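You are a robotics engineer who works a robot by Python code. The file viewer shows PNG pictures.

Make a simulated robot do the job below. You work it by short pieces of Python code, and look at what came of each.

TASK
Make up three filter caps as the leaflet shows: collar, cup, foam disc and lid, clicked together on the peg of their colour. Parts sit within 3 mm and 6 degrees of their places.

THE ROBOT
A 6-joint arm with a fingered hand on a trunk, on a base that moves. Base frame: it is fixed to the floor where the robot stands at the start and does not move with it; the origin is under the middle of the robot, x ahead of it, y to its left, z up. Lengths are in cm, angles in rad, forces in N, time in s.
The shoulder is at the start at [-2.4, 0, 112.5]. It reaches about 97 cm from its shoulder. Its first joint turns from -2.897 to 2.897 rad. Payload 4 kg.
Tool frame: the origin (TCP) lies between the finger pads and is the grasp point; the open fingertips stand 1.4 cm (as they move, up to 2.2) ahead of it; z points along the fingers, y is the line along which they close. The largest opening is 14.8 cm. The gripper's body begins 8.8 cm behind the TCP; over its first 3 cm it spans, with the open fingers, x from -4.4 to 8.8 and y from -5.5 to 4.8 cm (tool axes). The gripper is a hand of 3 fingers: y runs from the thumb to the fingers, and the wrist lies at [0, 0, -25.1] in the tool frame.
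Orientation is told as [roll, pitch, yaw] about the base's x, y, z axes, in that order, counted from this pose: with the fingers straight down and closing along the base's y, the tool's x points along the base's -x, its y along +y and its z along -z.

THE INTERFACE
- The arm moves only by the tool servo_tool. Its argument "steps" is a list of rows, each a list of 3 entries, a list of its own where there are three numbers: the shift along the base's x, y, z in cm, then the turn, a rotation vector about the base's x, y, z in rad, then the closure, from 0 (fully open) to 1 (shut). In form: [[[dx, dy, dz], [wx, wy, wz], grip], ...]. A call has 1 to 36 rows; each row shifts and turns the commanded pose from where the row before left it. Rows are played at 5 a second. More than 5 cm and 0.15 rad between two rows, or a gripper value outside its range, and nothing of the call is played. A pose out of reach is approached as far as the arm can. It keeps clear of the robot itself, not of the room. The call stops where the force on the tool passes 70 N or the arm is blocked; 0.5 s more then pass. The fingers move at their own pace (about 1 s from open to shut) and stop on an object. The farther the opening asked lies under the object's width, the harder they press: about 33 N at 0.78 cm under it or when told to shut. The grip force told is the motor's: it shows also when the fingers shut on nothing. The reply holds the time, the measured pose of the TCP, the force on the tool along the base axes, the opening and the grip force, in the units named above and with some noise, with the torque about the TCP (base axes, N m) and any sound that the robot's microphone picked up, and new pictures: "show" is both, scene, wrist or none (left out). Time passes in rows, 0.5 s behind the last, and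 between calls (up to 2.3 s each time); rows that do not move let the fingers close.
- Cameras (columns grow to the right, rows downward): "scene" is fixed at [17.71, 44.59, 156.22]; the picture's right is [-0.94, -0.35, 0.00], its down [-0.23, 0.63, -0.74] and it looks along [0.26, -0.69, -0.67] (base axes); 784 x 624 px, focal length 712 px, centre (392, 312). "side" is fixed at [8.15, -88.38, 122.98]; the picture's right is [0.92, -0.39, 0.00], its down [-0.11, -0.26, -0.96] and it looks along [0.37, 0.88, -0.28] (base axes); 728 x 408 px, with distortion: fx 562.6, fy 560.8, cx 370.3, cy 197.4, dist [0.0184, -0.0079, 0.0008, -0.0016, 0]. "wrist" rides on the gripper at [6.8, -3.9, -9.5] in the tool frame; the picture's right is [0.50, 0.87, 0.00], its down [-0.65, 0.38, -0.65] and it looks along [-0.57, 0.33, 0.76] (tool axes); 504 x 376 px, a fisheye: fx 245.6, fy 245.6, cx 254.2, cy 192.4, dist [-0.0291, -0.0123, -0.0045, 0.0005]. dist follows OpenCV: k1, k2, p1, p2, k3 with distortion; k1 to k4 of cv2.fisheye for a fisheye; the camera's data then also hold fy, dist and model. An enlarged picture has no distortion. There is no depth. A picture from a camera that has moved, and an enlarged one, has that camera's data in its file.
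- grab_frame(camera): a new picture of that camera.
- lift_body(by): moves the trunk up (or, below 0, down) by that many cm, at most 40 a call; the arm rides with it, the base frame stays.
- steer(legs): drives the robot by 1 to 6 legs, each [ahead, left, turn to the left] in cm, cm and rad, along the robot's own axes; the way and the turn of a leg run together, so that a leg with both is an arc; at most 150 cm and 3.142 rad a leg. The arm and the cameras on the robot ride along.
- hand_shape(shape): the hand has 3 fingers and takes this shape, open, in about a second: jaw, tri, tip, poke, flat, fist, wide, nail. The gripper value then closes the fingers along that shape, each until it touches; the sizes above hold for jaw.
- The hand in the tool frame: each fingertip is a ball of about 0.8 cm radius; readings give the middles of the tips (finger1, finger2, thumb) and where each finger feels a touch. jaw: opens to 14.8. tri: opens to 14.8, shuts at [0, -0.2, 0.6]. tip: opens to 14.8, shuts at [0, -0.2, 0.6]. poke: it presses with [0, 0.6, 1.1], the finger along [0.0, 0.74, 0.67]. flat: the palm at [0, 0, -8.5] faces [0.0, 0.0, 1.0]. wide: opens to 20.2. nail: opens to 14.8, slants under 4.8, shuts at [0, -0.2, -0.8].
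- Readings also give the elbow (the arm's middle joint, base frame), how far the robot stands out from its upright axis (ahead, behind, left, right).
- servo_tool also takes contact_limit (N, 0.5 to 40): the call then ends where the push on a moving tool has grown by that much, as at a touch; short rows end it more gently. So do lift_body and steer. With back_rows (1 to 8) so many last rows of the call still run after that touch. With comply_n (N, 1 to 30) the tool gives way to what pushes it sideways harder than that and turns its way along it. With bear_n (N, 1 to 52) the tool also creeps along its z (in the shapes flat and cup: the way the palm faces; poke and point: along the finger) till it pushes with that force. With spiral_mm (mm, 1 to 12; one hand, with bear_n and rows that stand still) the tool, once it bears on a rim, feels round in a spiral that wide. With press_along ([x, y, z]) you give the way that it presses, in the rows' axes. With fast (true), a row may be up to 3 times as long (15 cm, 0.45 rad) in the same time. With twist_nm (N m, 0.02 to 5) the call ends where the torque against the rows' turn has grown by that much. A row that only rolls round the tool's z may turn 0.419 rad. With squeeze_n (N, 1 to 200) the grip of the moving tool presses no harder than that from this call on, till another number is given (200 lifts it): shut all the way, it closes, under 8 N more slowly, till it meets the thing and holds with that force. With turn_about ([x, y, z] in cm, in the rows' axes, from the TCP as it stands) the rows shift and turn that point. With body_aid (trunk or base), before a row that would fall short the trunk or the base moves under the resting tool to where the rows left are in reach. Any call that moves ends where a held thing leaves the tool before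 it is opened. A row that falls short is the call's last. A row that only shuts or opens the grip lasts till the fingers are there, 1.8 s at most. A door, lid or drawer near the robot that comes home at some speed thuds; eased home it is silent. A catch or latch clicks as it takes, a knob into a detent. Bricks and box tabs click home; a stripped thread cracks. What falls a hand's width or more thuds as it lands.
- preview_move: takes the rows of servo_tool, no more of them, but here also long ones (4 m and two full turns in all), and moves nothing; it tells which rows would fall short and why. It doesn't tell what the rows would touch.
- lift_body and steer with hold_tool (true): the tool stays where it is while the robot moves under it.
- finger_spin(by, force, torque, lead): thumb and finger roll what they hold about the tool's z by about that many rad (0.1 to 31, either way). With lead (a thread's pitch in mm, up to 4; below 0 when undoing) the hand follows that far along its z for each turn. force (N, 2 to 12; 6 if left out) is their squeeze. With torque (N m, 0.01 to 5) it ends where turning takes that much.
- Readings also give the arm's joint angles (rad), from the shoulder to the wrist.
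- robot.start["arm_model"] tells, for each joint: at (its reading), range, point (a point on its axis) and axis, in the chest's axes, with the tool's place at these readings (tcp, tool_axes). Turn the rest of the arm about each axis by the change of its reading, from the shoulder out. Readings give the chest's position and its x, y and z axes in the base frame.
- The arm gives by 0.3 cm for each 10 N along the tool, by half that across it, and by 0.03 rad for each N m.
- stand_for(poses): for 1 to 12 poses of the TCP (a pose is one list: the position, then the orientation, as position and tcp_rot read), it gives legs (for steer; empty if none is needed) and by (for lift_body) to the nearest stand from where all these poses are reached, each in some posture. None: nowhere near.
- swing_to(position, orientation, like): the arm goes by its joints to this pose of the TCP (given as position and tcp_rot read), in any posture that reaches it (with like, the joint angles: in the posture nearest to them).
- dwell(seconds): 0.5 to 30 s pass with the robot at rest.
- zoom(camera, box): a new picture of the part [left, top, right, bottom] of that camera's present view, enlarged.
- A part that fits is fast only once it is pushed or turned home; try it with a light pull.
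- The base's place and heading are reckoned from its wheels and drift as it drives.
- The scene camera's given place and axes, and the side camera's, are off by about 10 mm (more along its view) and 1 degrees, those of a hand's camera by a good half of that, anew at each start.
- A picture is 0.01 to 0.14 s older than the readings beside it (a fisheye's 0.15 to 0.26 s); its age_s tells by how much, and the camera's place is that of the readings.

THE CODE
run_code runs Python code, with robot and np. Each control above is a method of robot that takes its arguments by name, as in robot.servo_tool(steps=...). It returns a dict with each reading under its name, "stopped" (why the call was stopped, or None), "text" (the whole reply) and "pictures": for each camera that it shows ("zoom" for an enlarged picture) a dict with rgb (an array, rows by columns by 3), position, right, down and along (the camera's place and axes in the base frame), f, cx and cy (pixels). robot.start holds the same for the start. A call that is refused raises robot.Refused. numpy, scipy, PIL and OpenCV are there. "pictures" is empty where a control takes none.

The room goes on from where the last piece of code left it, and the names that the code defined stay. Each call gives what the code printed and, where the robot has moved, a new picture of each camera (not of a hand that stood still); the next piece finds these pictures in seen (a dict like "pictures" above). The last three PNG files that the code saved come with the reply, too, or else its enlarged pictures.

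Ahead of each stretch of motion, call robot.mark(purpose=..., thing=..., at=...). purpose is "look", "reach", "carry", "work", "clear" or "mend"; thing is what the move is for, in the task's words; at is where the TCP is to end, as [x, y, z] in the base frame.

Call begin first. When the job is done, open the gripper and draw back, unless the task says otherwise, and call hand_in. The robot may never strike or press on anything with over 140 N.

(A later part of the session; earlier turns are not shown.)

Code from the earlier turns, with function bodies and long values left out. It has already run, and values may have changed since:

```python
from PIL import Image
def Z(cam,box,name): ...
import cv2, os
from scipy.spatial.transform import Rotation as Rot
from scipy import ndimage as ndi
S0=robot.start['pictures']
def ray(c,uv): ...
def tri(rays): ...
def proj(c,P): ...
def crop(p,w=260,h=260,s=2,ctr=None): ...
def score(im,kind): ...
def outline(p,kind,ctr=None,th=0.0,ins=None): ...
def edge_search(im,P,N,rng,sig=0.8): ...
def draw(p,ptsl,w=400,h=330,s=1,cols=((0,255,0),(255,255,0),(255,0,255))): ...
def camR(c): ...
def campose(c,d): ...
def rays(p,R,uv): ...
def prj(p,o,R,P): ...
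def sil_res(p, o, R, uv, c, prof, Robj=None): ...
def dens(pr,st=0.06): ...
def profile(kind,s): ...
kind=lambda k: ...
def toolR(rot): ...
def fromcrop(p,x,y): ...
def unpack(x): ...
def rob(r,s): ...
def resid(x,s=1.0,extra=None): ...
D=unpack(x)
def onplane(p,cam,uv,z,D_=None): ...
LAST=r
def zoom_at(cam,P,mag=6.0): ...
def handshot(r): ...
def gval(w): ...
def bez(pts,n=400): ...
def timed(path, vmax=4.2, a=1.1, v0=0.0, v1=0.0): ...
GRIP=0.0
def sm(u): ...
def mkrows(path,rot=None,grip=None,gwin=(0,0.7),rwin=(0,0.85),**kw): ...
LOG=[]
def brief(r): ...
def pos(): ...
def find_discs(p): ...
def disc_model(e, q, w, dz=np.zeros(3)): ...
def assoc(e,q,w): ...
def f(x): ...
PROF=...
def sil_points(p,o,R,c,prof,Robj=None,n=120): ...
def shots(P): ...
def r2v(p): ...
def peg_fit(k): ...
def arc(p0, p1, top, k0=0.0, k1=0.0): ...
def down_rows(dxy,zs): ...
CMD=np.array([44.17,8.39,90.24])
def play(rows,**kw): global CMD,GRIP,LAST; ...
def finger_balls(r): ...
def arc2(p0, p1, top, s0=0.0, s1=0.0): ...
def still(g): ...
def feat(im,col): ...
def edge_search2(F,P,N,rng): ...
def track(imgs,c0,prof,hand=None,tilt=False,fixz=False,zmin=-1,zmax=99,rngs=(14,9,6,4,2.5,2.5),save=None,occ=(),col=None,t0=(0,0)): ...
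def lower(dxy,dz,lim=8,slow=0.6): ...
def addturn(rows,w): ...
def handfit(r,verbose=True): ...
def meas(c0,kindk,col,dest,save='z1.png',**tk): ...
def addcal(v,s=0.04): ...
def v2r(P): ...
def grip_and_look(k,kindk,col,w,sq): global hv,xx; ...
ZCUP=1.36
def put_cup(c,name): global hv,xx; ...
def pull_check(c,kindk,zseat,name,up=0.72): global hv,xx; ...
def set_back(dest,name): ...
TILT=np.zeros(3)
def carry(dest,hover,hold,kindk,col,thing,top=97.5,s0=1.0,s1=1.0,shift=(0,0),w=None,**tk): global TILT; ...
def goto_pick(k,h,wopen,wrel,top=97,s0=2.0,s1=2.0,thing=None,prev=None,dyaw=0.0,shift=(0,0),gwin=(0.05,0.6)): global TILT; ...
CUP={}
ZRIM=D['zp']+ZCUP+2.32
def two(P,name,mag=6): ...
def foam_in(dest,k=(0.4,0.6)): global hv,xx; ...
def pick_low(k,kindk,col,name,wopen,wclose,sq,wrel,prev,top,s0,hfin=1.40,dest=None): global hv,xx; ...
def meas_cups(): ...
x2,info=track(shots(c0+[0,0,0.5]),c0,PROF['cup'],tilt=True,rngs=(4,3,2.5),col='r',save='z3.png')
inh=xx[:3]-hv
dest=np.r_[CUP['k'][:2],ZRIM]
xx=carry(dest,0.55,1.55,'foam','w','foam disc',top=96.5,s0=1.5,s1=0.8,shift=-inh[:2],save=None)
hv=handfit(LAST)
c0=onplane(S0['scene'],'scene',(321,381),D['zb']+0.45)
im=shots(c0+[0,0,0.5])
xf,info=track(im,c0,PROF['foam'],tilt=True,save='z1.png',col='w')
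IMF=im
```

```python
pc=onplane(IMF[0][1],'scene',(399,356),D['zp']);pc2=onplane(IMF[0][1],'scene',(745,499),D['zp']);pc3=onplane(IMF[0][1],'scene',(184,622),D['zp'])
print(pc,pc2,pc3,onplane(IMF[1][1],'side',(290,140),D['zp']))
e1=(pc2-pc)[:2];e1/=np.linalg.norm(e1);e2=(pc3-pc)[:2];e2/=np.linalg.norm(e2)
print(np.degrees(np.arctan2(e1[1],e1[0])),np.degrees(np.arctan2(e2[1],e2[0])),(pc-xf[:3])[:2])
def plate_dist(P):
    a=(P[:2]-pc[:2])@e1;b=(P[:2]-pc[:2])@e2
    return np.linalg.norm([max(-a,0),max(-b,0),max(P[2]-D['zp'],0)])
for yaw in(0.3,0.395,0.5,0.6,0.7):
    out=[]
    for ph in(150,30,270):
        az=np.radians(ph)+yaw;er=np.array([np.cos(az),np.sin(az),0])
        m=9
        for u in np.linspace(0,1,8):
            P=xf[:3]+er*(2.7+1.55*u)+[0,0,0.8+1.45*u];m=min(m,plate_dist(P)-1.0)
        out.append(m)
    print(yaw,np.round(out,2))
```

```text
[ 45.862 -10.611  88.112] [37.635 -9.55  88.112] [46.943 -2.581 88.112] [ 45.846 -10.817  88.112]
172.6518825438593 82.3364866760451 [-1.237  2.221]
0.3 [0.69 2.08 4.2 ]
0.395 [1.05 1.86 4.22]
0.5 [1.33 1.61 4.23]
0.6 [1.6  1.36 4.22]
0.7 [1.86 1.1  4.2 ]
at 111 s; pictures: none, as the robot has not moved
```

```python
D['pos']['foam1']=np.r_[xf[:2],D['zb']]
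tgt=v2r(D['pos']['foam1'])+[0,0,1.7]
robot.mark(purpose='mend',thing='foam disc',at=list(tgt))
path=bez([CMD,np.r_[CMD[:2]*0.3+tgt[:2]*0.7,CMD[2]-0.3],np.r_[tgt[:2],CMD[2]-1],np.r_[tgt[:2],CMD[2]-4],tgt])
rows=mkrows(path,grip=gval(3.8),gwin=(0,0.4),a=0.8)
r=play(rows);brief(r)
hv=handfit(LAST);d=D['pos']['foam1']-hv;print(hv,'cmd-hv',CMD-hv,'part-hv',d);addcal(hv,0.07)
dz=float(np.clip(-d[2]-1.31,0.15,0.65))
r=play([[[d[0]*0.3,d[1]*0.3,-dz*0.55],[0,0,0],GRIP],[[d[0]*0.2,d[1]*0.2,-dz*0.45],[0,0,0],GRIP],still(GRIP),still(GRIP)]);brief(r)
two(D['pos']['foam1']+[0,0,0.8],'z1.png')
```

```text
clock: 113.3 | position: [47.29, -12.48, 88.0] | tcp_rot: [-0.004, 0.0, 0.398] | wrist_force: [0.9, 0.4, 1.9] | ft_torque: [-0.01, -0.01, 0.05] | grip_width: 3.77 | grip_force: 0.0 | fingertips: [[2.23, 1.39, 0.58], [-2.32, 1.27, 0.65], [0.09, -2.7, 0.63]] | joint angles: [-0.054, 0.553, 0.0, 1.84, -0.017, 0.616, -1.902] | joints allow a turn about the tool's z of: [4.887, -1.047]
handfit 6 q [ 4.237 -0.814  5.373 -4.026] rms 0.36
[ 47.107 -12.753  88.234] cmd-hv [ 0.204  0.223 -0.218] part-hv [-0.008 -0.079 -1.918]
clock: 114.2 | position: [47.27, -12.33, 87.67] | tcp_rot: [-0.002, -0.002, 0.398] | wrist_force: [-0.6, 0.7, 7.8] | mean force: [0.25, 0.34, 7.72] | ft_torque: [0.01, 0.08, -0.03] | grip_width: 3.86 | grip_force: 0.0 | fingertips: [[2.4, 1.25, 0.68], [-2.32, 1.27, 0.65], [0.09, -2.7, 0.63]] | touch: [[2.23, 1.32, 1.48], [-2.09, 1.39, 1.45], [0.11, -2.93, 1.49]] | joint angles: [-0.054, 0.562, 0.0, 1.838, -0.014, 0.607, -1.906] | joints allow a turn about the tool's z of: [4.887, -1.047]
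at 114 s; pictures: scene, wrist, side, z1.png
```

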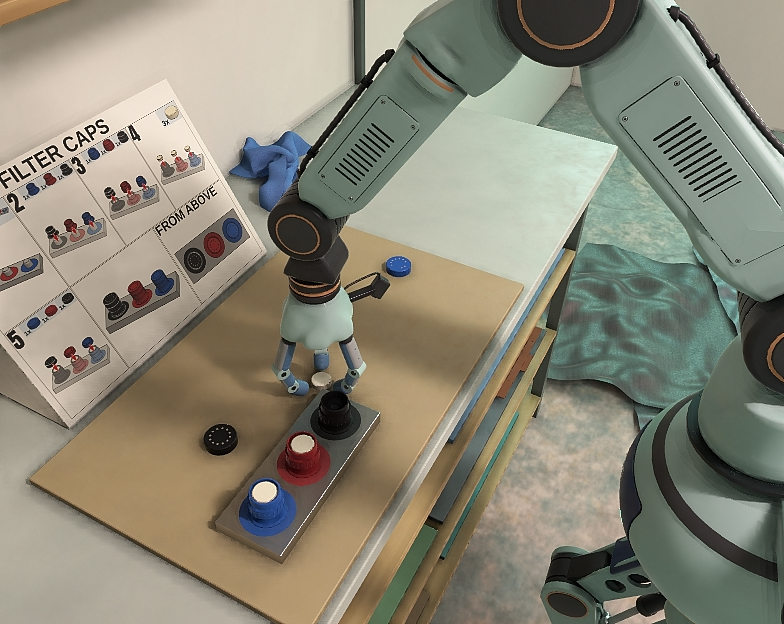

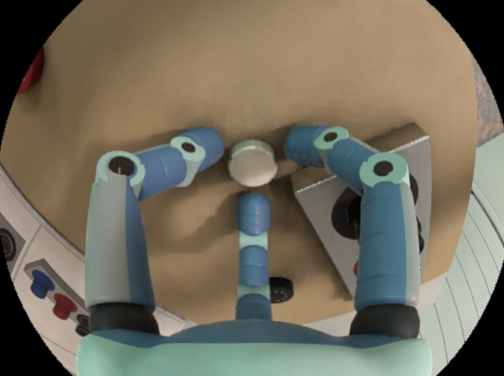

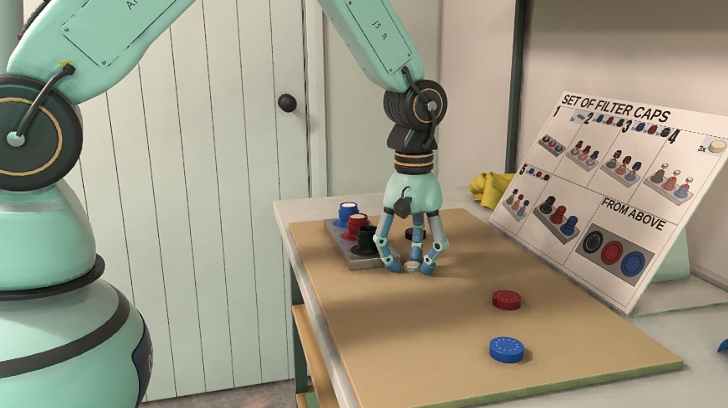

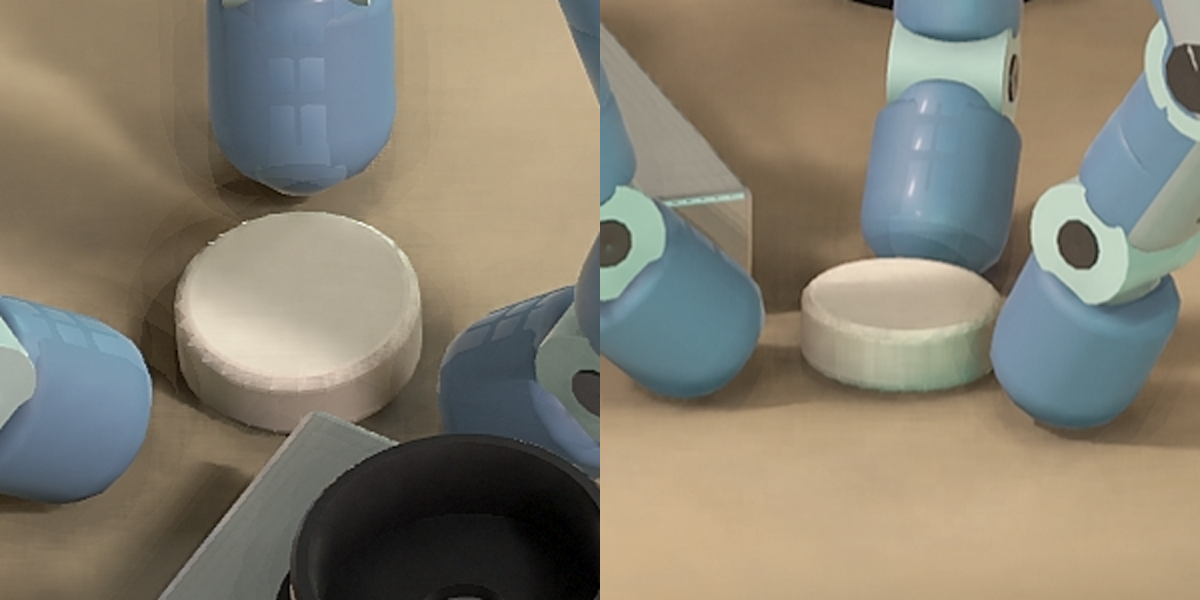

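```python
r=play([[[0,0,0.1],[0,0,0],GRIP],still(gval(1.6))],squeeze_n=6);brief(r)
assert r['stopped'] is None
r=play([[[0,0,0.3],[0,0,0],GRIP],[[0,0,0.45],[0,0,0],GRIP],[[0,0,0.45],[0,0,0],GRIP]]);brief(r)
xx=meas(D['pos']['foam1']+[0,0,1.0],'foam','w',D['pos']['foam1'])
hv=handfit(LAST);print(hv,'cmd-hv',CMD-hv,'part-hv',xx[:3]-hv);addcal(hv,0.05)
print('tip centre over disc bottom',hv[2]-np.array(r['fingertips'])[:,2]-xx[2])
```

```text
clock: 115.3 | position: [47.16, -12.64, 87.56] | tcp_rot: [-0.004, -0.002, 0.398] | wrist_force: [0.3, -0.1, 0.9] | ft_torque: [0.0, -0.01, -0.01] | grip_width: 3.13 | grip_force: 5.8 | fingertips: [[1.58, 1.05, 0.44], [-1.67, 1.02, 0.43], [-0.05, -2.0, 0.43]] | touch: [[1.13, 0.67, 0.45], [-1.22, 0.68, 0.43], [-0.09, -1.52, 0.61]] | joint angles: [-0.052, 0.562, 0.0, 1.841, -0.017, 0.604, -1.902] | joints allow a turn about the tool's z of: [4.887, -1.047]
clock: 116.4 | position: [47.23, -12.59, 88.65] | tcp_rot: [-0.004, -0.002, 0.398] | wrist_force: [0.3, -0.6, 0.6] | ft_torque: [-0.01, 0.01, 0.01] | grip_width: 3.08 | grip_force: 6.3 | fingertips: [[1.58, 1.05, 0.44], [-1.67, 1.02, 0.43], [-0.05, -2.0, 0.43]] | touch: [[1.16, 0.75, 0.52], [-1.17, 0.6, 0.71], [-0.12, -1.41, 0.57]] | joint angles: [-0.052, 0.538, 0.0, 1.843, -0.016, 0.625, -1.906] | joints allow a turn about the tool's z of: [4.887, -1.047]
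part [ 47.    -12.967  87.471  -0.022   0.036] [('scene', 45, 35), ('side', 36, 31)] off [-0.099 -0.135  1.156] cmd-part [0.308 0.398 1.236]
handfit 6 q [ 3.628 -0.871  5.045 -3.97 ] rms 0.35
[ 46.995 -12.885  88.872] cmd-hv [ 0.313  0.316 -0.165] part-hv [ 0.005 -0.082 -1.401]
tip centre over disc bottom [0.961 0.971 0.971]
at 116 s; pictures: scene, wrist, side, z1.png
```

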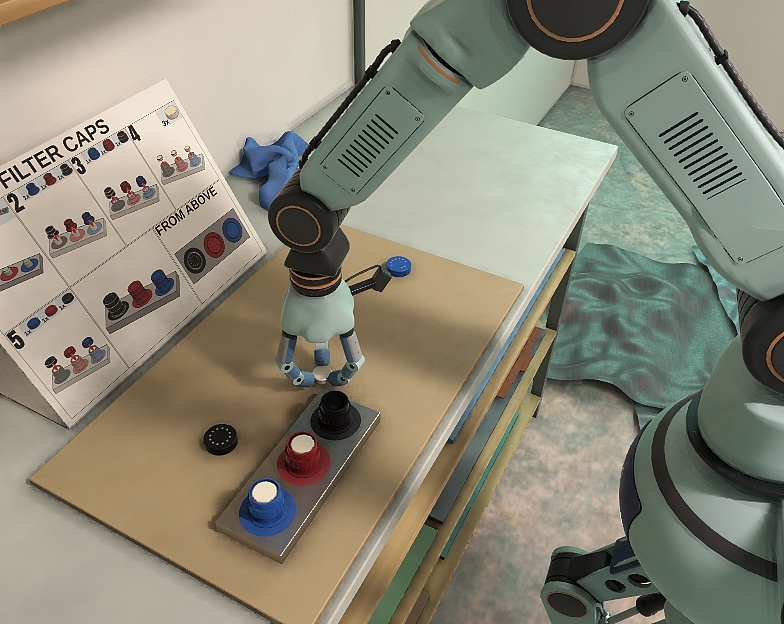

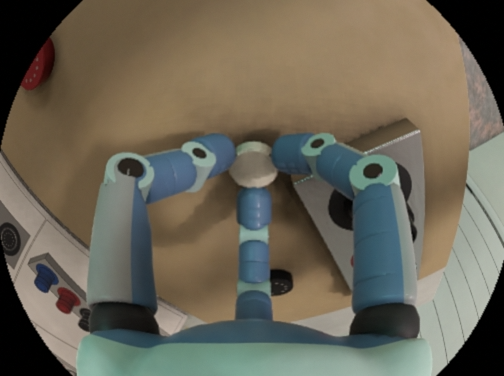

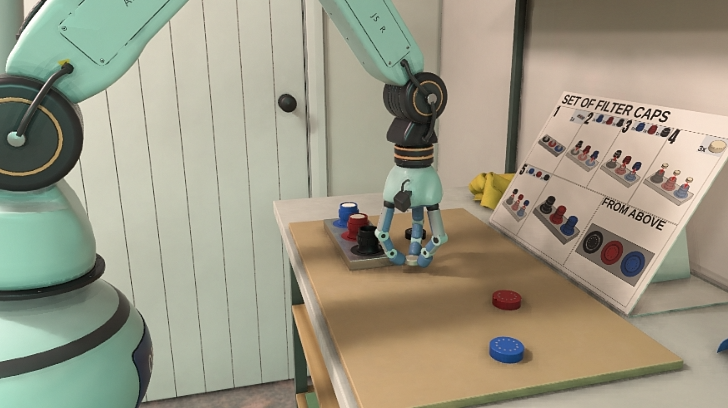

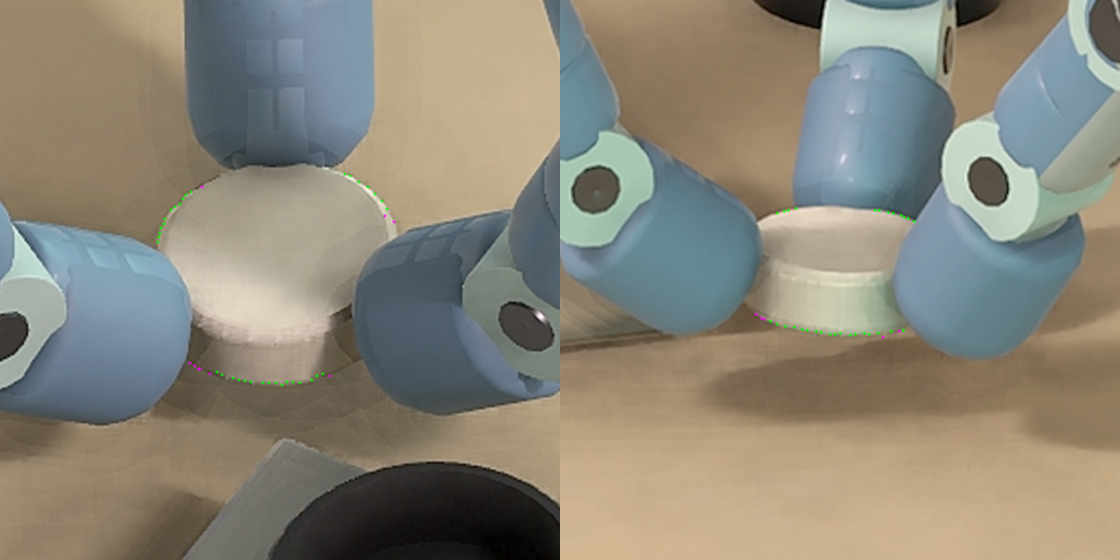

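```python
inh=xx[:3]-hv
dest=np.r_[CUP['k'][:2],ZRIM]
xx=carry(dest,0.6,1.3,'foam','w','foam disc',top=95.0,s0=4.4,s1=0.6,shift=-inh[:2],save='z3.png')
hv=handfit(LAST);print(hv,'cmd-hv',CMD-hv,'part-hv',xx[:3]-hv)
assert LAST['stopped'] is None and np.linalg.norm(xx[:3]-hv-inh)<0.25 and np.hypot(*(xx[:2]-dest[:2]))<0.3
addcal(hv,0.06)
def foam_in(dest,k=(0.7,0.7)):
    global xx,hv
    inh=xx[:3]-hv
    d=dest-xx[:3];dz=hv[2]-(ZRIM+np.mean(np.array(LAST['fingertips'])[:,2])+0.73)
    r=play([[[d[0]*k[0],d[1]*k[1],-dz*0.35],[0,0,0],GRIP],[[0,0,-dz*0.4],[0,0,0],GRIP],[[0,0,-dz*0.25],[0,0,0],GRIP]],contact_limit=3);brief(r)
    hv=handfit(LAST);off=hv+inh-dest;print('disc off',off)
    two(dest+[0,0,0.4],'z1.png')
    if np.hypot(*off[:2])<0.12 and off[2]<-0.1:
        robot.mark(purpose='clear',thing='foam disc',at=list(CMD))
        r=play([still(gval(3.6))]);brief(r)
        two(dest,'z2.png')
foam_in(dest)
```

```text
clock: 118.9 | position: [42.36, -6.01, 93.6] | tcp_rot: [-0.004, 0.0, 0.398] | wrist_force: [-0.6, -0.5, -0.6] | ft_torque: [0.02, -0.01, 0.0] | grip_width: 3.09 | grip_force: 5.7 | fingertips: [[1.71, 0.9, 0.38], [-1.53, 0.99, 0.35], [-0.05, -2.0, 0.43]] | touch: [[1.11, 0.68, 0.67], [-1.28, 0.57, 0.58], [-0.12, -1.41, 0.6]] | joint angles: [-0.208, 0.374, 0.0, 1.974, -0.049, 0.665, -1.726] | joints allow a turn about the tool's z of: [4.712, -1.222]
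part [42.262 -6.39  92.292 -0.019 -0.021] [('scene', 52, 40), ('side', 29, 29)] off [ 0.018 -0.03   0.5  ] cmd-part [0.184 0.454 1.4  ]
handfit 6 q [ 3.624 -0.875  5.039 -3.977] rms 0.3
[42.24  -6.322 93.72 ] cmd-hv [ 0.206  0.386 -0.028] part-hv [ 0.023 -0.068 -1.428]
clock: 120.0 | position: [42.32, -5.83, 92.9] | tcp_rot: [-0.004, -0.002, 0.398] | wrist_force: [0.1, 0.5, -0.7] | ft_torque: [0.04, 0.01, 0.02] | grip_width: 3.09 | grip_force: 5.7 | fingertips: [[1.71, 0.9, 0.38], [-1.53, 0.99, 0.35], [-0.05, -2.0, 0.43]] | touch: [[1.11, 0.79, 0.63], [-1.16, 0.56, 0.57], [-0.02, -1.45, 0.55]] | joint angles: [-0.211, 0.387, 0.0, 1.977, -0.051, 0.646, -1.721] | joints allow a turn about the tool's z of: [4.712, -1.222]
handfit 6 q [ 3.622 -0.881  5.036 -3.983] rms 0.24
disc off [-0.026  0.135 -0.238]
at 120 s; pictures: scene, wrist, side, z3.png, z1.png
```

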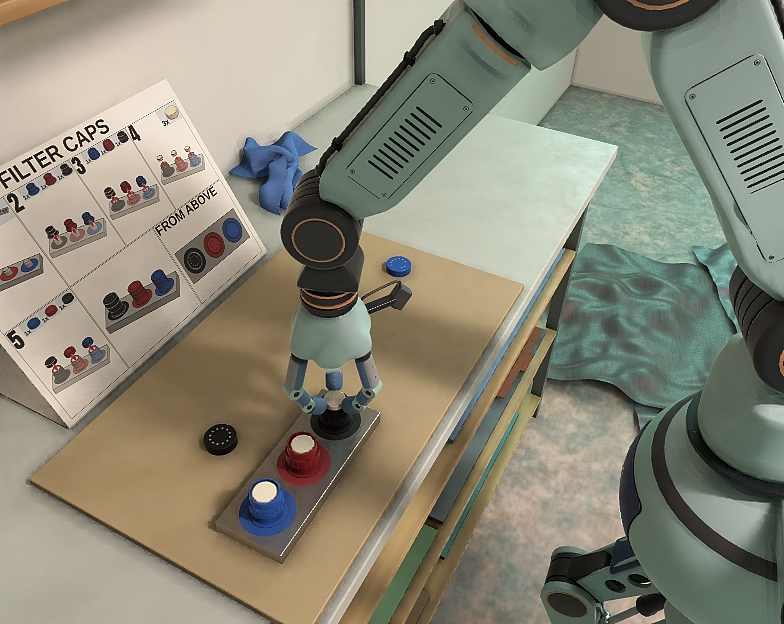

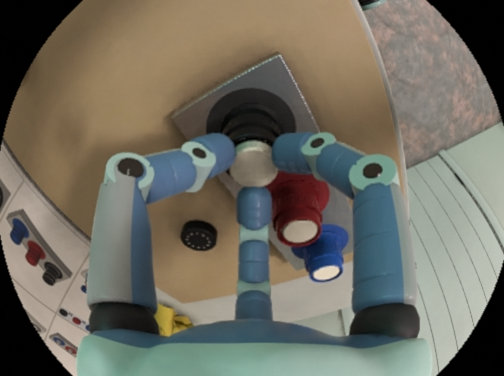

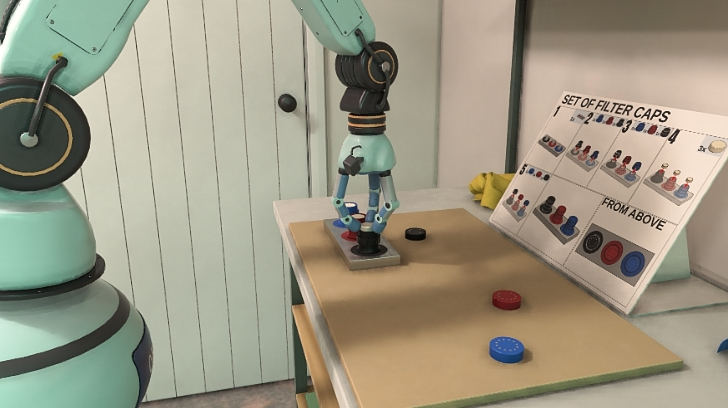

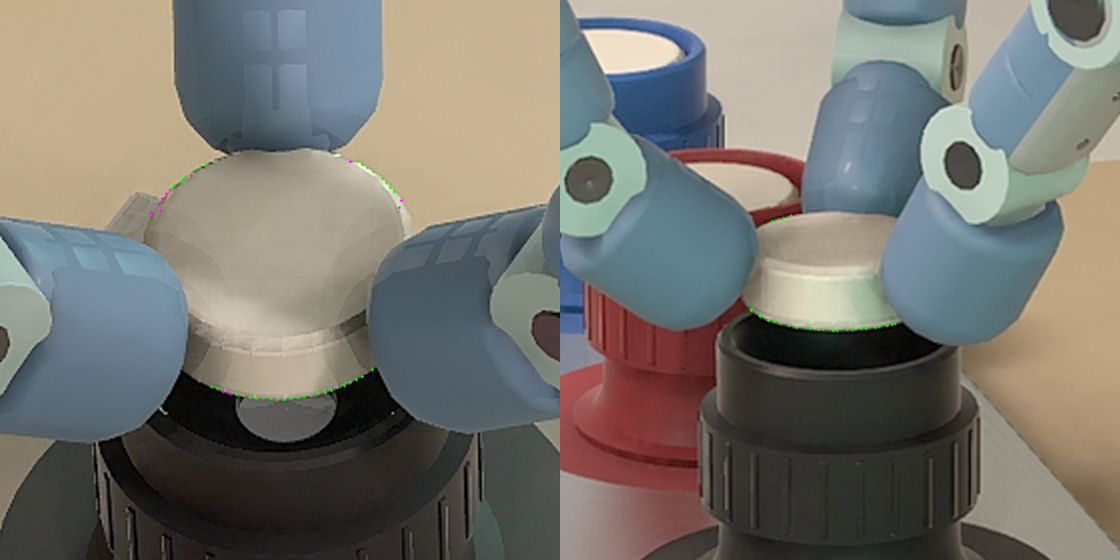

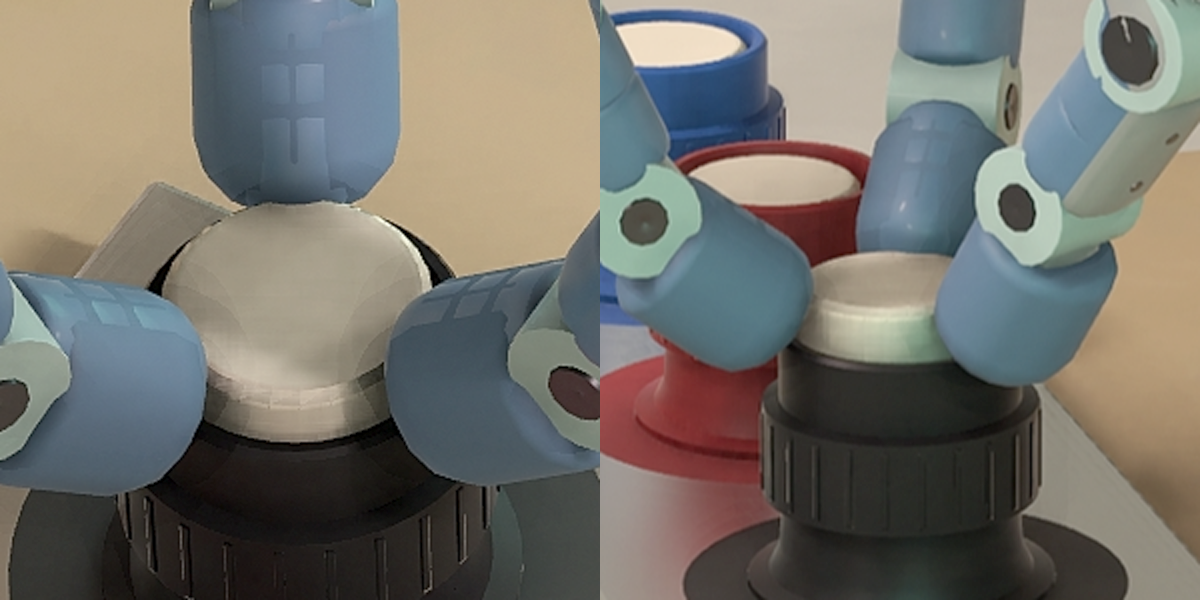

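```python
addcal(hv,0.06)
robot.mark(purpose='clear',thing='foam disc',at=list(CMD))
r=play([still(gval(3.7))]);brief(r)
two(dest,'z2.png')
```

```text
clock: 121.1 | position: [42.33, -5.83, 92.88] | tcp_rot: [-0.004, -0.002, 0.398] | wrist_force: [0.3, 0.0, 0.1] | mean force: [-0.19, -0.34, -0.02] | ft_torque: [0.03, -0.02, 0.0] | grip_width: 3.63 | grip_force: 0.1 | fingertips: [[2.19, 1.27, 0.54], [-2.07, 1.25, 0.48], [-0.03, -2.51, 0.5]] | joint angles: [-0.209, 0.387, 0.0, 1.977, -0.051, 0.646, -1.721] | joints allow a turn about the tool's z of: [4.712, -1.222]
at 121 s; pictures: scene, wrist, side, z2.png
```

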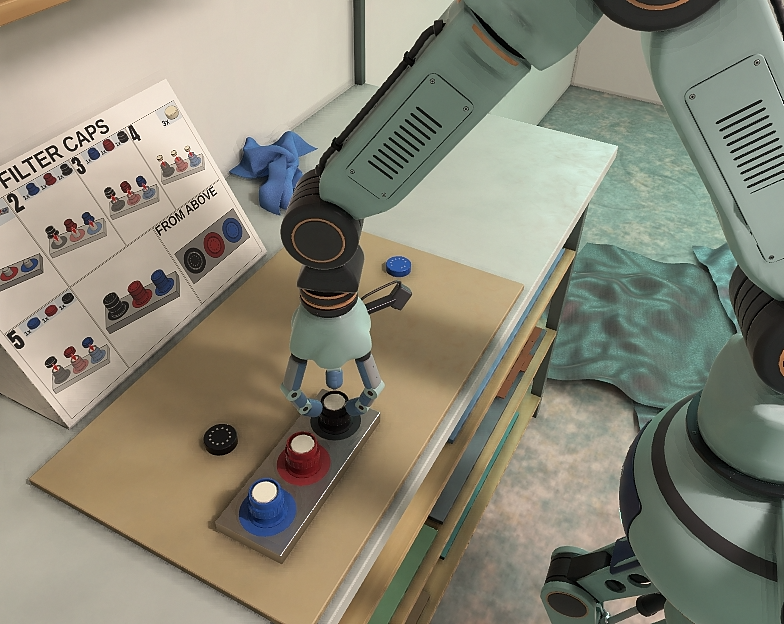

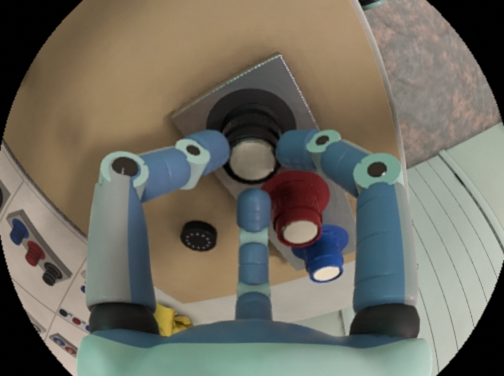

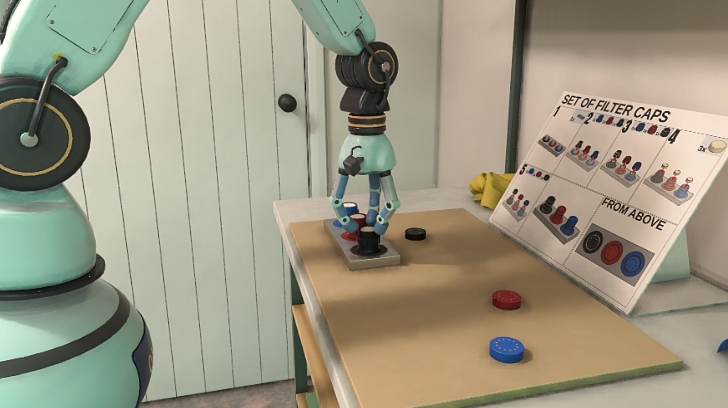

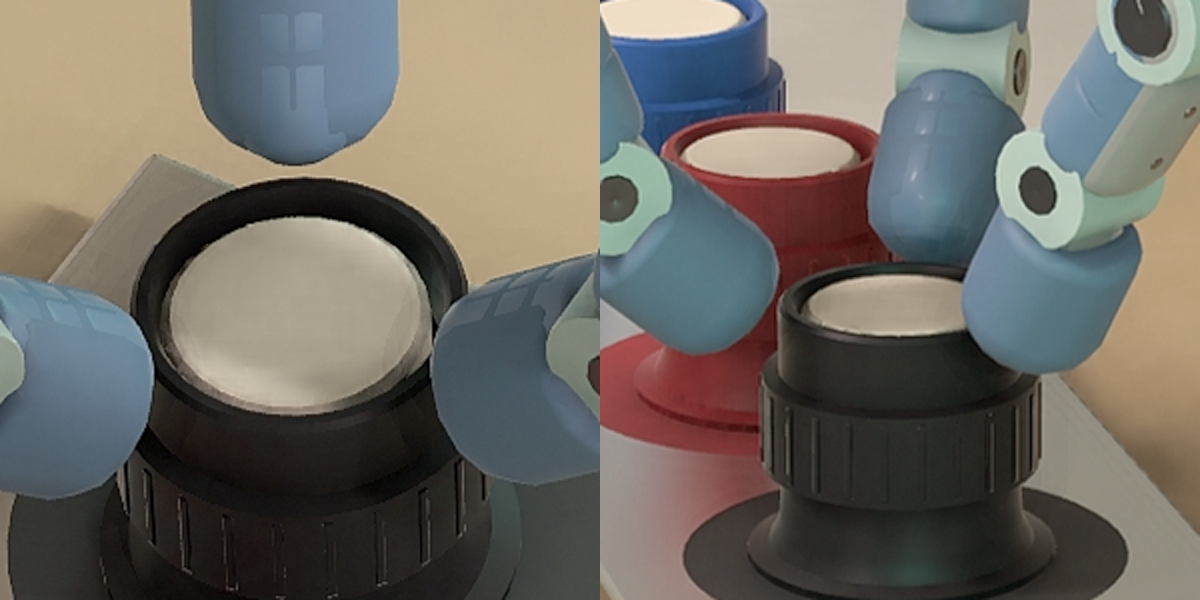

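```python
pa=Z('side',[565,205,675,290],'z1.png')
pb=Z('scene',[165,195,265,290],'z2.png')
```

```text
at 121 s; pictures: z1.png, z2.png
```

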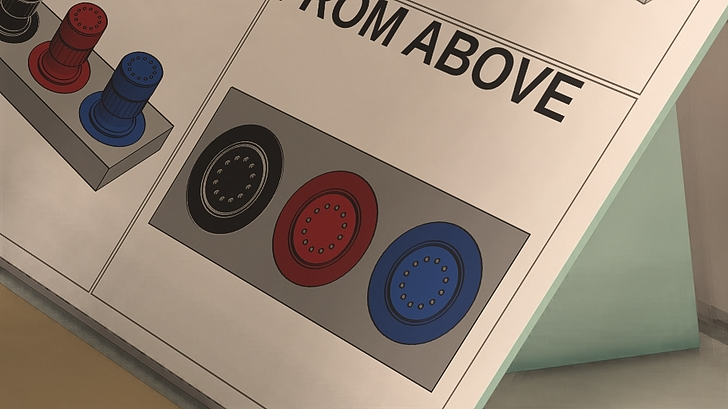

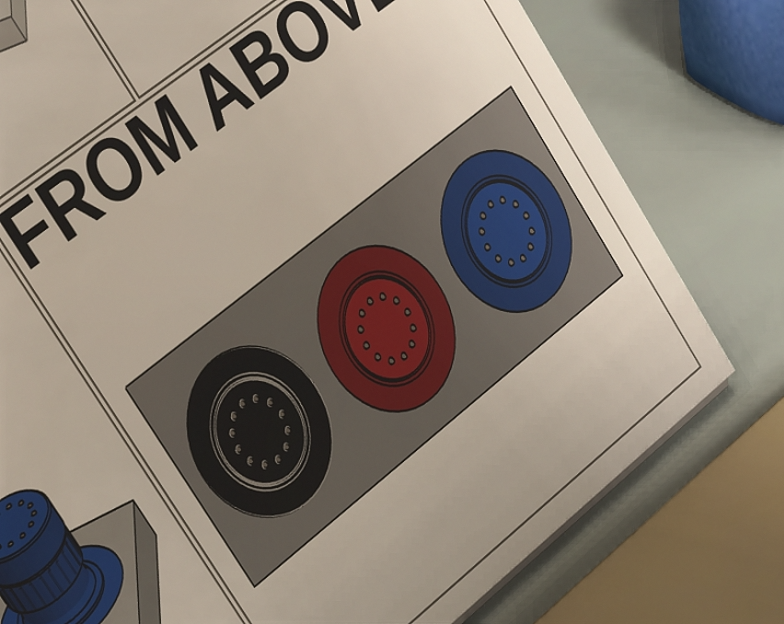

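```python
src=np.float32([[125.5,387],[511.5,87],[622.5,275.5],[254.5,586.5]]);Lp,Wp=22.4,8.3;sc=40
Hm=cv2.getPerspectiveTransform(src,np.float32([[0,0],[Lp*sc,0],[Lp*sc,Wp*sc],[0,Wp*sc]]))
rect=cv2.warpPerspective(pb['rgb'],Hm,(int(Lp*sc),int(Wp*sc)),flags=cv2.INTER_CUBIC)
Image.fromarray(cv2.resize(rect,None,fx=1.6,fy=1.6)).save('z1.png')
def dot_phase(p,cam,c,z=1.2056):
    o,R=campose(cam,D[cam]);a=np.linspace(0,2*np.pi,360,endpoint=False);best=None
    g=p['rgb'].astype(np.float32).min(2)
    for rr in np.arange(1.0,1.4,0.03):
        uv=prj(p,o,R,np.stack([c[0]+rr*np.cos(a),c[1]+rr*np.sin(a),np.full(360,c[2]+z)],1))
        v=ndi.map_coordinates(g,[uv[:,1],uv[:,0]],order=1);s=(v*np.exp(12j*a)).mean()
        if best is None or abs(s)>abs(best): best=s
    return np.degrees(np.angle(best))/12%30,abs(best)
rowaz=np.degrees(np.arctan2(*(D['pos']['peg_b']-D['pos']['peg_k'])[1::-1]));print('row',rowaz,rowaz%30)
PH={}
for c in 'brk':
    k='lid_'+c;im=shots(D['pos'][k]+[0,0,0.6])
    x2,info=track(im,D['pos'][k],PROF['lid'],fixz=True,col=c,rngs=(6,4,2.5));ph=[dot_phase(p,cam,x2[:3]) for cam,p in im]
    PH[c]=ph[0][0];print(k,x2[:3]-D['pos'][k],np.round(ph,1).tolist(),'turn needed',(rowaz-PH[c]+15)%30-15)
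```

```text
row 82.52690568054288 22.526905680542882
lid_b [ 0.  0. -0.] [[13.1, 26.7], [13.1, 23.2]] turn needed 9.455744864285478
lid_r [-0.    -0.016 -0.   ] [[0.9, 3.3], [23.5, 12.6]] turn needed -8.366864625019659
lid_k [ 0.001  0.    -0.   ] [[16.2, 25.7], [16.3, 19.0]] turn needed 6.298303776203454
at 121 s; pictures: z1.png
```

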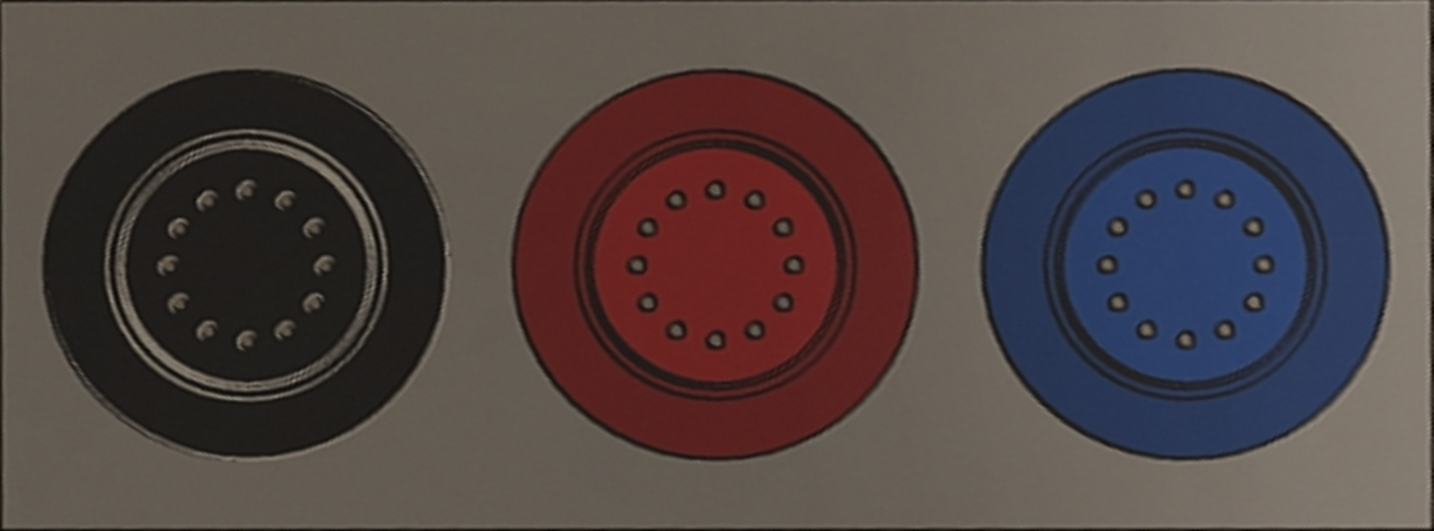

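```python
TURN={'b':np.radians(9.4),'r':np.radians(-1.0),'k':np.radians(6.3)}
NAME={'b':'blue','r':'red','k':'black'}
ZLID=D['zp']+ZCUP+1.27
def pick_lid(c,wrel,prev,top,s0):
    global xx,hv
    k='lid_'+c;name=NAME[c]+' lid'
    r=goto_pick(k,1.65,5.4,wrel,top=top,s0=s0,s1=1.6,thing=name,prev=prev,dyaw=-TURN[c])
    assert r['stopped'] is None
    hv=handfit(LAST);d=D['pos'][k]-hv;print(hv,'cmd-hv',CMD-hv,'part-hv',d);addcal(hv,0.07)
    dz=float(np.clip(-d[2]-1.40,0.1,0.6))
    r=play([[[d[0]*0.4,d[1]*0.4,-dz*0.55],[0,0,0],GRIP],[[d[0]*0.2,d[1]*0.2,-dz*0.45],[0,0,0],GRIP]]);brief(r)
    assert r['stopped'] is None
    r=play([still(gval(2.8))],squeeze_n=18);brief(r)
    xx=meas(D['pos'][k]+[0,0,0.05],'lid',c,D['pos'][k])
    hv=handfit(LAST);print(hv,'cmd-hv',CMD-hv,'part-hv',xx[:3]-hv);addcal(hv,0.06)
    print('tip centre over lid bottom',hv[2]-np.array(r['fingertips'])[:,2]-xx[2])
pick_lid('b',None,None,96,1.2)
```

```text
clock: 124.5 | position: [45.92, -39.06, 87.9] | tcp_rot: [-0.001, -0.002, 0.236] | wrist_force: [0.7, -0.1, -0.9] | ft_torque: [0.02, 0.03, -0.03] | grip_width: 5.29 | grip_force: 0.1 | fingertips: [[3.13, 1.81, 0.64], [-2.93, 1.7, 0.66], [-0.05, -3.49, 0.62]] | joint angles: [0.464, 0.649, 0.0, 1.667, 0.093, 0.705, -2.342] | joints allow a turn about the tool's z of: [5.236, -0.698]
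cmd [ 46.04 -39.22  87.97]
handfit 6 q [ 4.942 -0.937  5.811 -4.232] rms 0.29
[ 45.797 -39.247  88.052] cmd-hv [ 0.24   0.031 -0.086] part-hv [ 0.002 -0.081 -1.736]
clock: 125.3 | position: [45.86, -39.18, 87.69] | tcp_rot: [0.001, -0.001, 0.236] | wrist_force: [-0.9, 1.2, 4.1] | ft_torque: [0.08, 0.05, 0.0] | grip_width: 5.36 | grip_force: 0.0 | fingertips: [[3.13, 1.81, 0.64], [-3.05, 1.87, 0.55], [-0.05, -3.49, 0.62]] | touch: [[3.16, 1.59, 1.47], [-3.05, 1.62, 1.49], -] | joint angles: [0.466, 0.656, 0.0, 1.663, 0.093, 0.707, -2.344] | joints allow a turn about the tool's z of: [5.236, -0.698]
clock: 126.6 | position: [45.91, -39.34, 87.69] | tcp_rot: [-0.001, -0.002, 0.236] | wrist_force: [-1.4, 0.1, 3.1] | mean force: [-0.75, 0.91, 4.57] | ft_torque: [0.04, 0.05, 0.01] | grip_width: 3.39 | grip_force: 18.1 | fingertips: [[2.17, 1.28, 0.46], [-2.18, 1.13, 0.49], [0.02, -2.25, 0.51]] | touch: [[1.75, 1.07, 0.68], [-1.82, 1.13, 0.64], [0.11, -1.62, 0.54]] | joint angles: [0.466, 0.656, 0.0, 1.665, 0.094, 0.705, -2.344] | joints allow a turn about the tool's z of: [5.236, -0.698]
part [ 45.69  -39.067  86.35   -0.006  -0.007] [('scene', 67, 63), ('side', 68, 57)] off [-0.109  0.26   0.035] cmd-part [ 0.348 -0.197  1.279]
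handfit 6 q [ 4.181 -0.842  5.318 -4.052] rms 0.38
[ 45.779 -39.326  87.826] cmd-hv [ 0.258  0.062 -0.197] part-hv [-0.09   0.258 -1.476]
tip centre over lid bottom [1.016 0.986 0.966]
at 127 s; pictures: scene, wrist, side, z1.png
```

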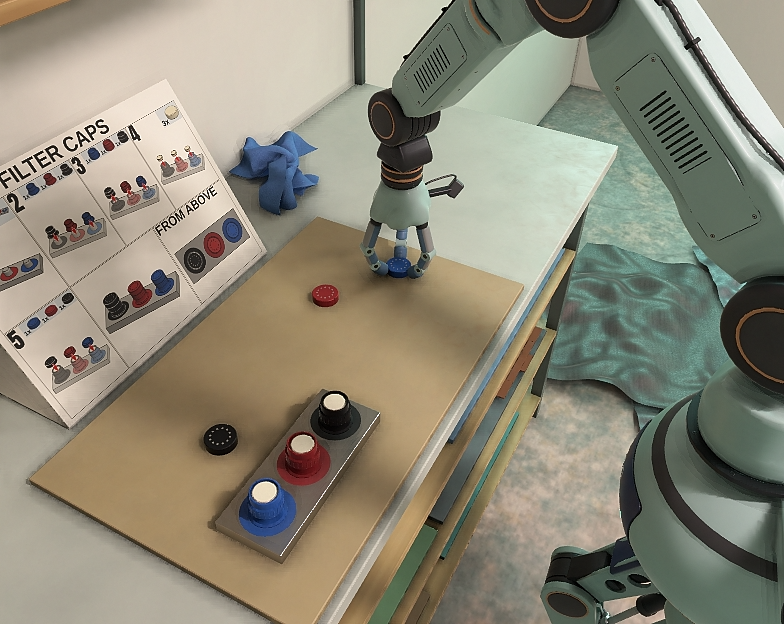

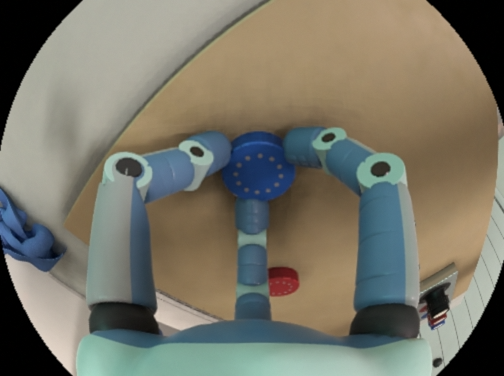

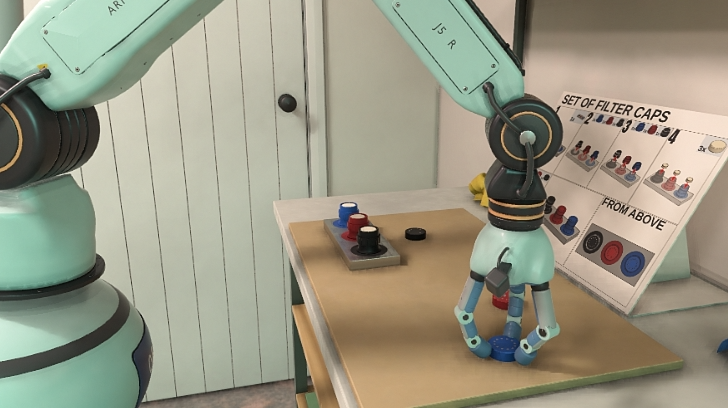

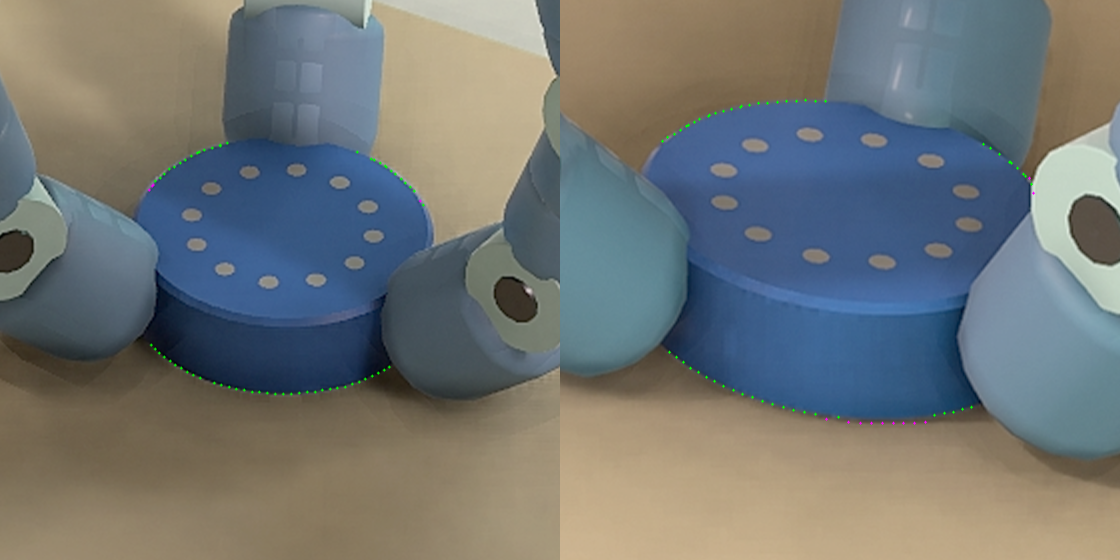

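```python
def lift_lid(c):
    global xx,hv
    name=NAME[c]+' lid'
    robot.mark(purpose='carry',thing=name,at=list(v2r(np.r_[CUP[c][:2],ZLID])+[0,0,1.45]))
    r=play([[[0,0,0.3],[0,0,0],GRIP],[[0,0,0.45],[0,0,0],GRIP],[[0,0,0.45],[0,0,0],GRIP]]);brief(r)
    xx=meas(xx[:3]+[0,0,1.1],'lid',c,D['pos']['lid_'+c],save='z2.png')
    hv=handfit(LAST);print(hv,'cmd-hv',CMD-hv,'part-hv',xx[:3]-hv);addcal(hv,0.05)
    h=hv[2]-np.array(r['fingertips'])[:,2]-xx[2];print('tip centre over lid bottom',h)
    assert r['stopped'] is None and h.mean()<1.2
def lid_pose(c,c0,dest,save='z1.png',**kw):
    # outline fit, then the vents for the turn
    x=meas(c0,'lid',c,dest,save=save,**kw)
    print('vents',[np.round(dot_phase(p,cam,x[:3]),1).tolist() for cam,p in shots(x[:3]+[0,0,0.6])])
    return x
def carry_lid(c,top=97):
    global xx,hv,TILT
    c0=D['pos']['peg_'+c]+[0,0,ZCUP]
    x2,info=track(shots(c0+[0,0,0.5]),c0,PROF['cup'],tilt=False,fixz=True,rngs=(7,4,3,2.5),col=c);print(c,'cup on peg',(x2-np.r_[c0,0,0]),info)
    CUP[c]=x2[:3]
    w=np.array([0,0,TURN[c]]);inh=Rot.from_rotvec(w).apply(xx[:3]-hv)
    dest=np.r_[CUP[c][:2],ZLID]
    xx=carry(dest,1.05+0.5,-inh[2],'lid',c,NAME[c]+' lid',top=top,s0=1.5,s1=0.8,shift=-inh[:2],w=w,rngs=(10,7,4,2.5,2.5));TILT=np.zeros(3)
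    hv=handfit(LAST);print(hv,'cmd-hv',CMD-hv,'part-hv',xx[:3]-hv,'before',inh);addcal(hv,0.06)
    print('vents',[np.round(dot_phase(p,cam,xx[:3]),1).tolist() for cam,p in shots(xx[:3]+[0,0,0.6])])
    return dest
lift_lid('b')
dest=carry_lid('b')
```

```text
clock: 127.7 | position: [45.9, -39.11, 88.85] | tcp_rot: [-0.003, -0.002, 0.236] | wrist_force: [-0.7, -0.8, -0.7] | ft_torque: [0.0, 0.0, 0.01] | grip_width: 3.4 | grip_force: 18.1 | fingertips: [[2.28, 1.31, 0.56], [-2.18, 1.13, 0.49], [0.02, -2.25, 0.51]] | touch: [[1.8, 1.15, 0.52], [-1.68, 1.12, 0.55], [0.05, -1.71, 0.53]] | joint angles: [0.468, 0.632, 0.0, 1.669, 0.091, 0.723, -2.344] | joints allow a turn about the tool's z of: [5.236, -0.698]
part [ 45.603 -39.107  87.566  -0.01   -0.009] [('scene', 71, 70), ('side', 73, 71)] off [-0.196  0.22   1.25 ] cmd-part [ 0.435 -0.157  1.264]
handfit 6 q [ 4.179 -0.862  5.319 -4.071] rms 0.28
[ 45.692 -39.382  89.019] cmd-hv [ 0.346  0.118 -0.19 ] part-hv [-0.089  0.275 -1.453]
tip centre over lid bottom [0.893 0.963 0.943]
b cup on peg [-0.015 -0.015 -0.     0.    -0.   ] [('scene', 163, 128), ('side', 125, 87)]
clock: 131.9 | position: [44.38, 8.15, 93.63] | tcp_rot: [-0.005, -0.004, 0.399] | wrist_force: [-0.6, -0.4, -0.1] | ft_torque: [0.01, -0.04, 0.03] | grip_width: 3.39 | grip_force: 17.8 | fingertips: [[2.23, 1.41, 0.65], [-2.27, 1.28, 0.6], [0.08, -2.09, 0.46]] | touch: [[1.74, 1.28, 0.62], [-1.67, 1.25, 0.64], [0.07, -1.61, 0.55]] | joint angles: [-0.473, 0.511, 0.0, 1.73, -0.093, 0.78, -1.438] | joints allow a turn about the tool's z of: [4.363, -1.571]
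part [44.123  7.996 92.272 -0.031 -0.021] [('scene', 72, 65), ('side', 47, 46)] off [0.    0.261 1.53 ] cmd-part [ 0.359 -0.083  1.473]
handfit 6 q [ 4.148 -0.878  5.298 -4.078] rms 0.6
[44.267  7.74  93.722] cmd-hv [0.214 0.173 0.023] part-hv [-0.145  0.256 -1.45 ] before [-0.132  0.256 -1.453]
vents [[20.2, 16.8], [21.9, 5.6]]
at 132 s; pictures: scene, wrist, side, z2.png, z1.png
```

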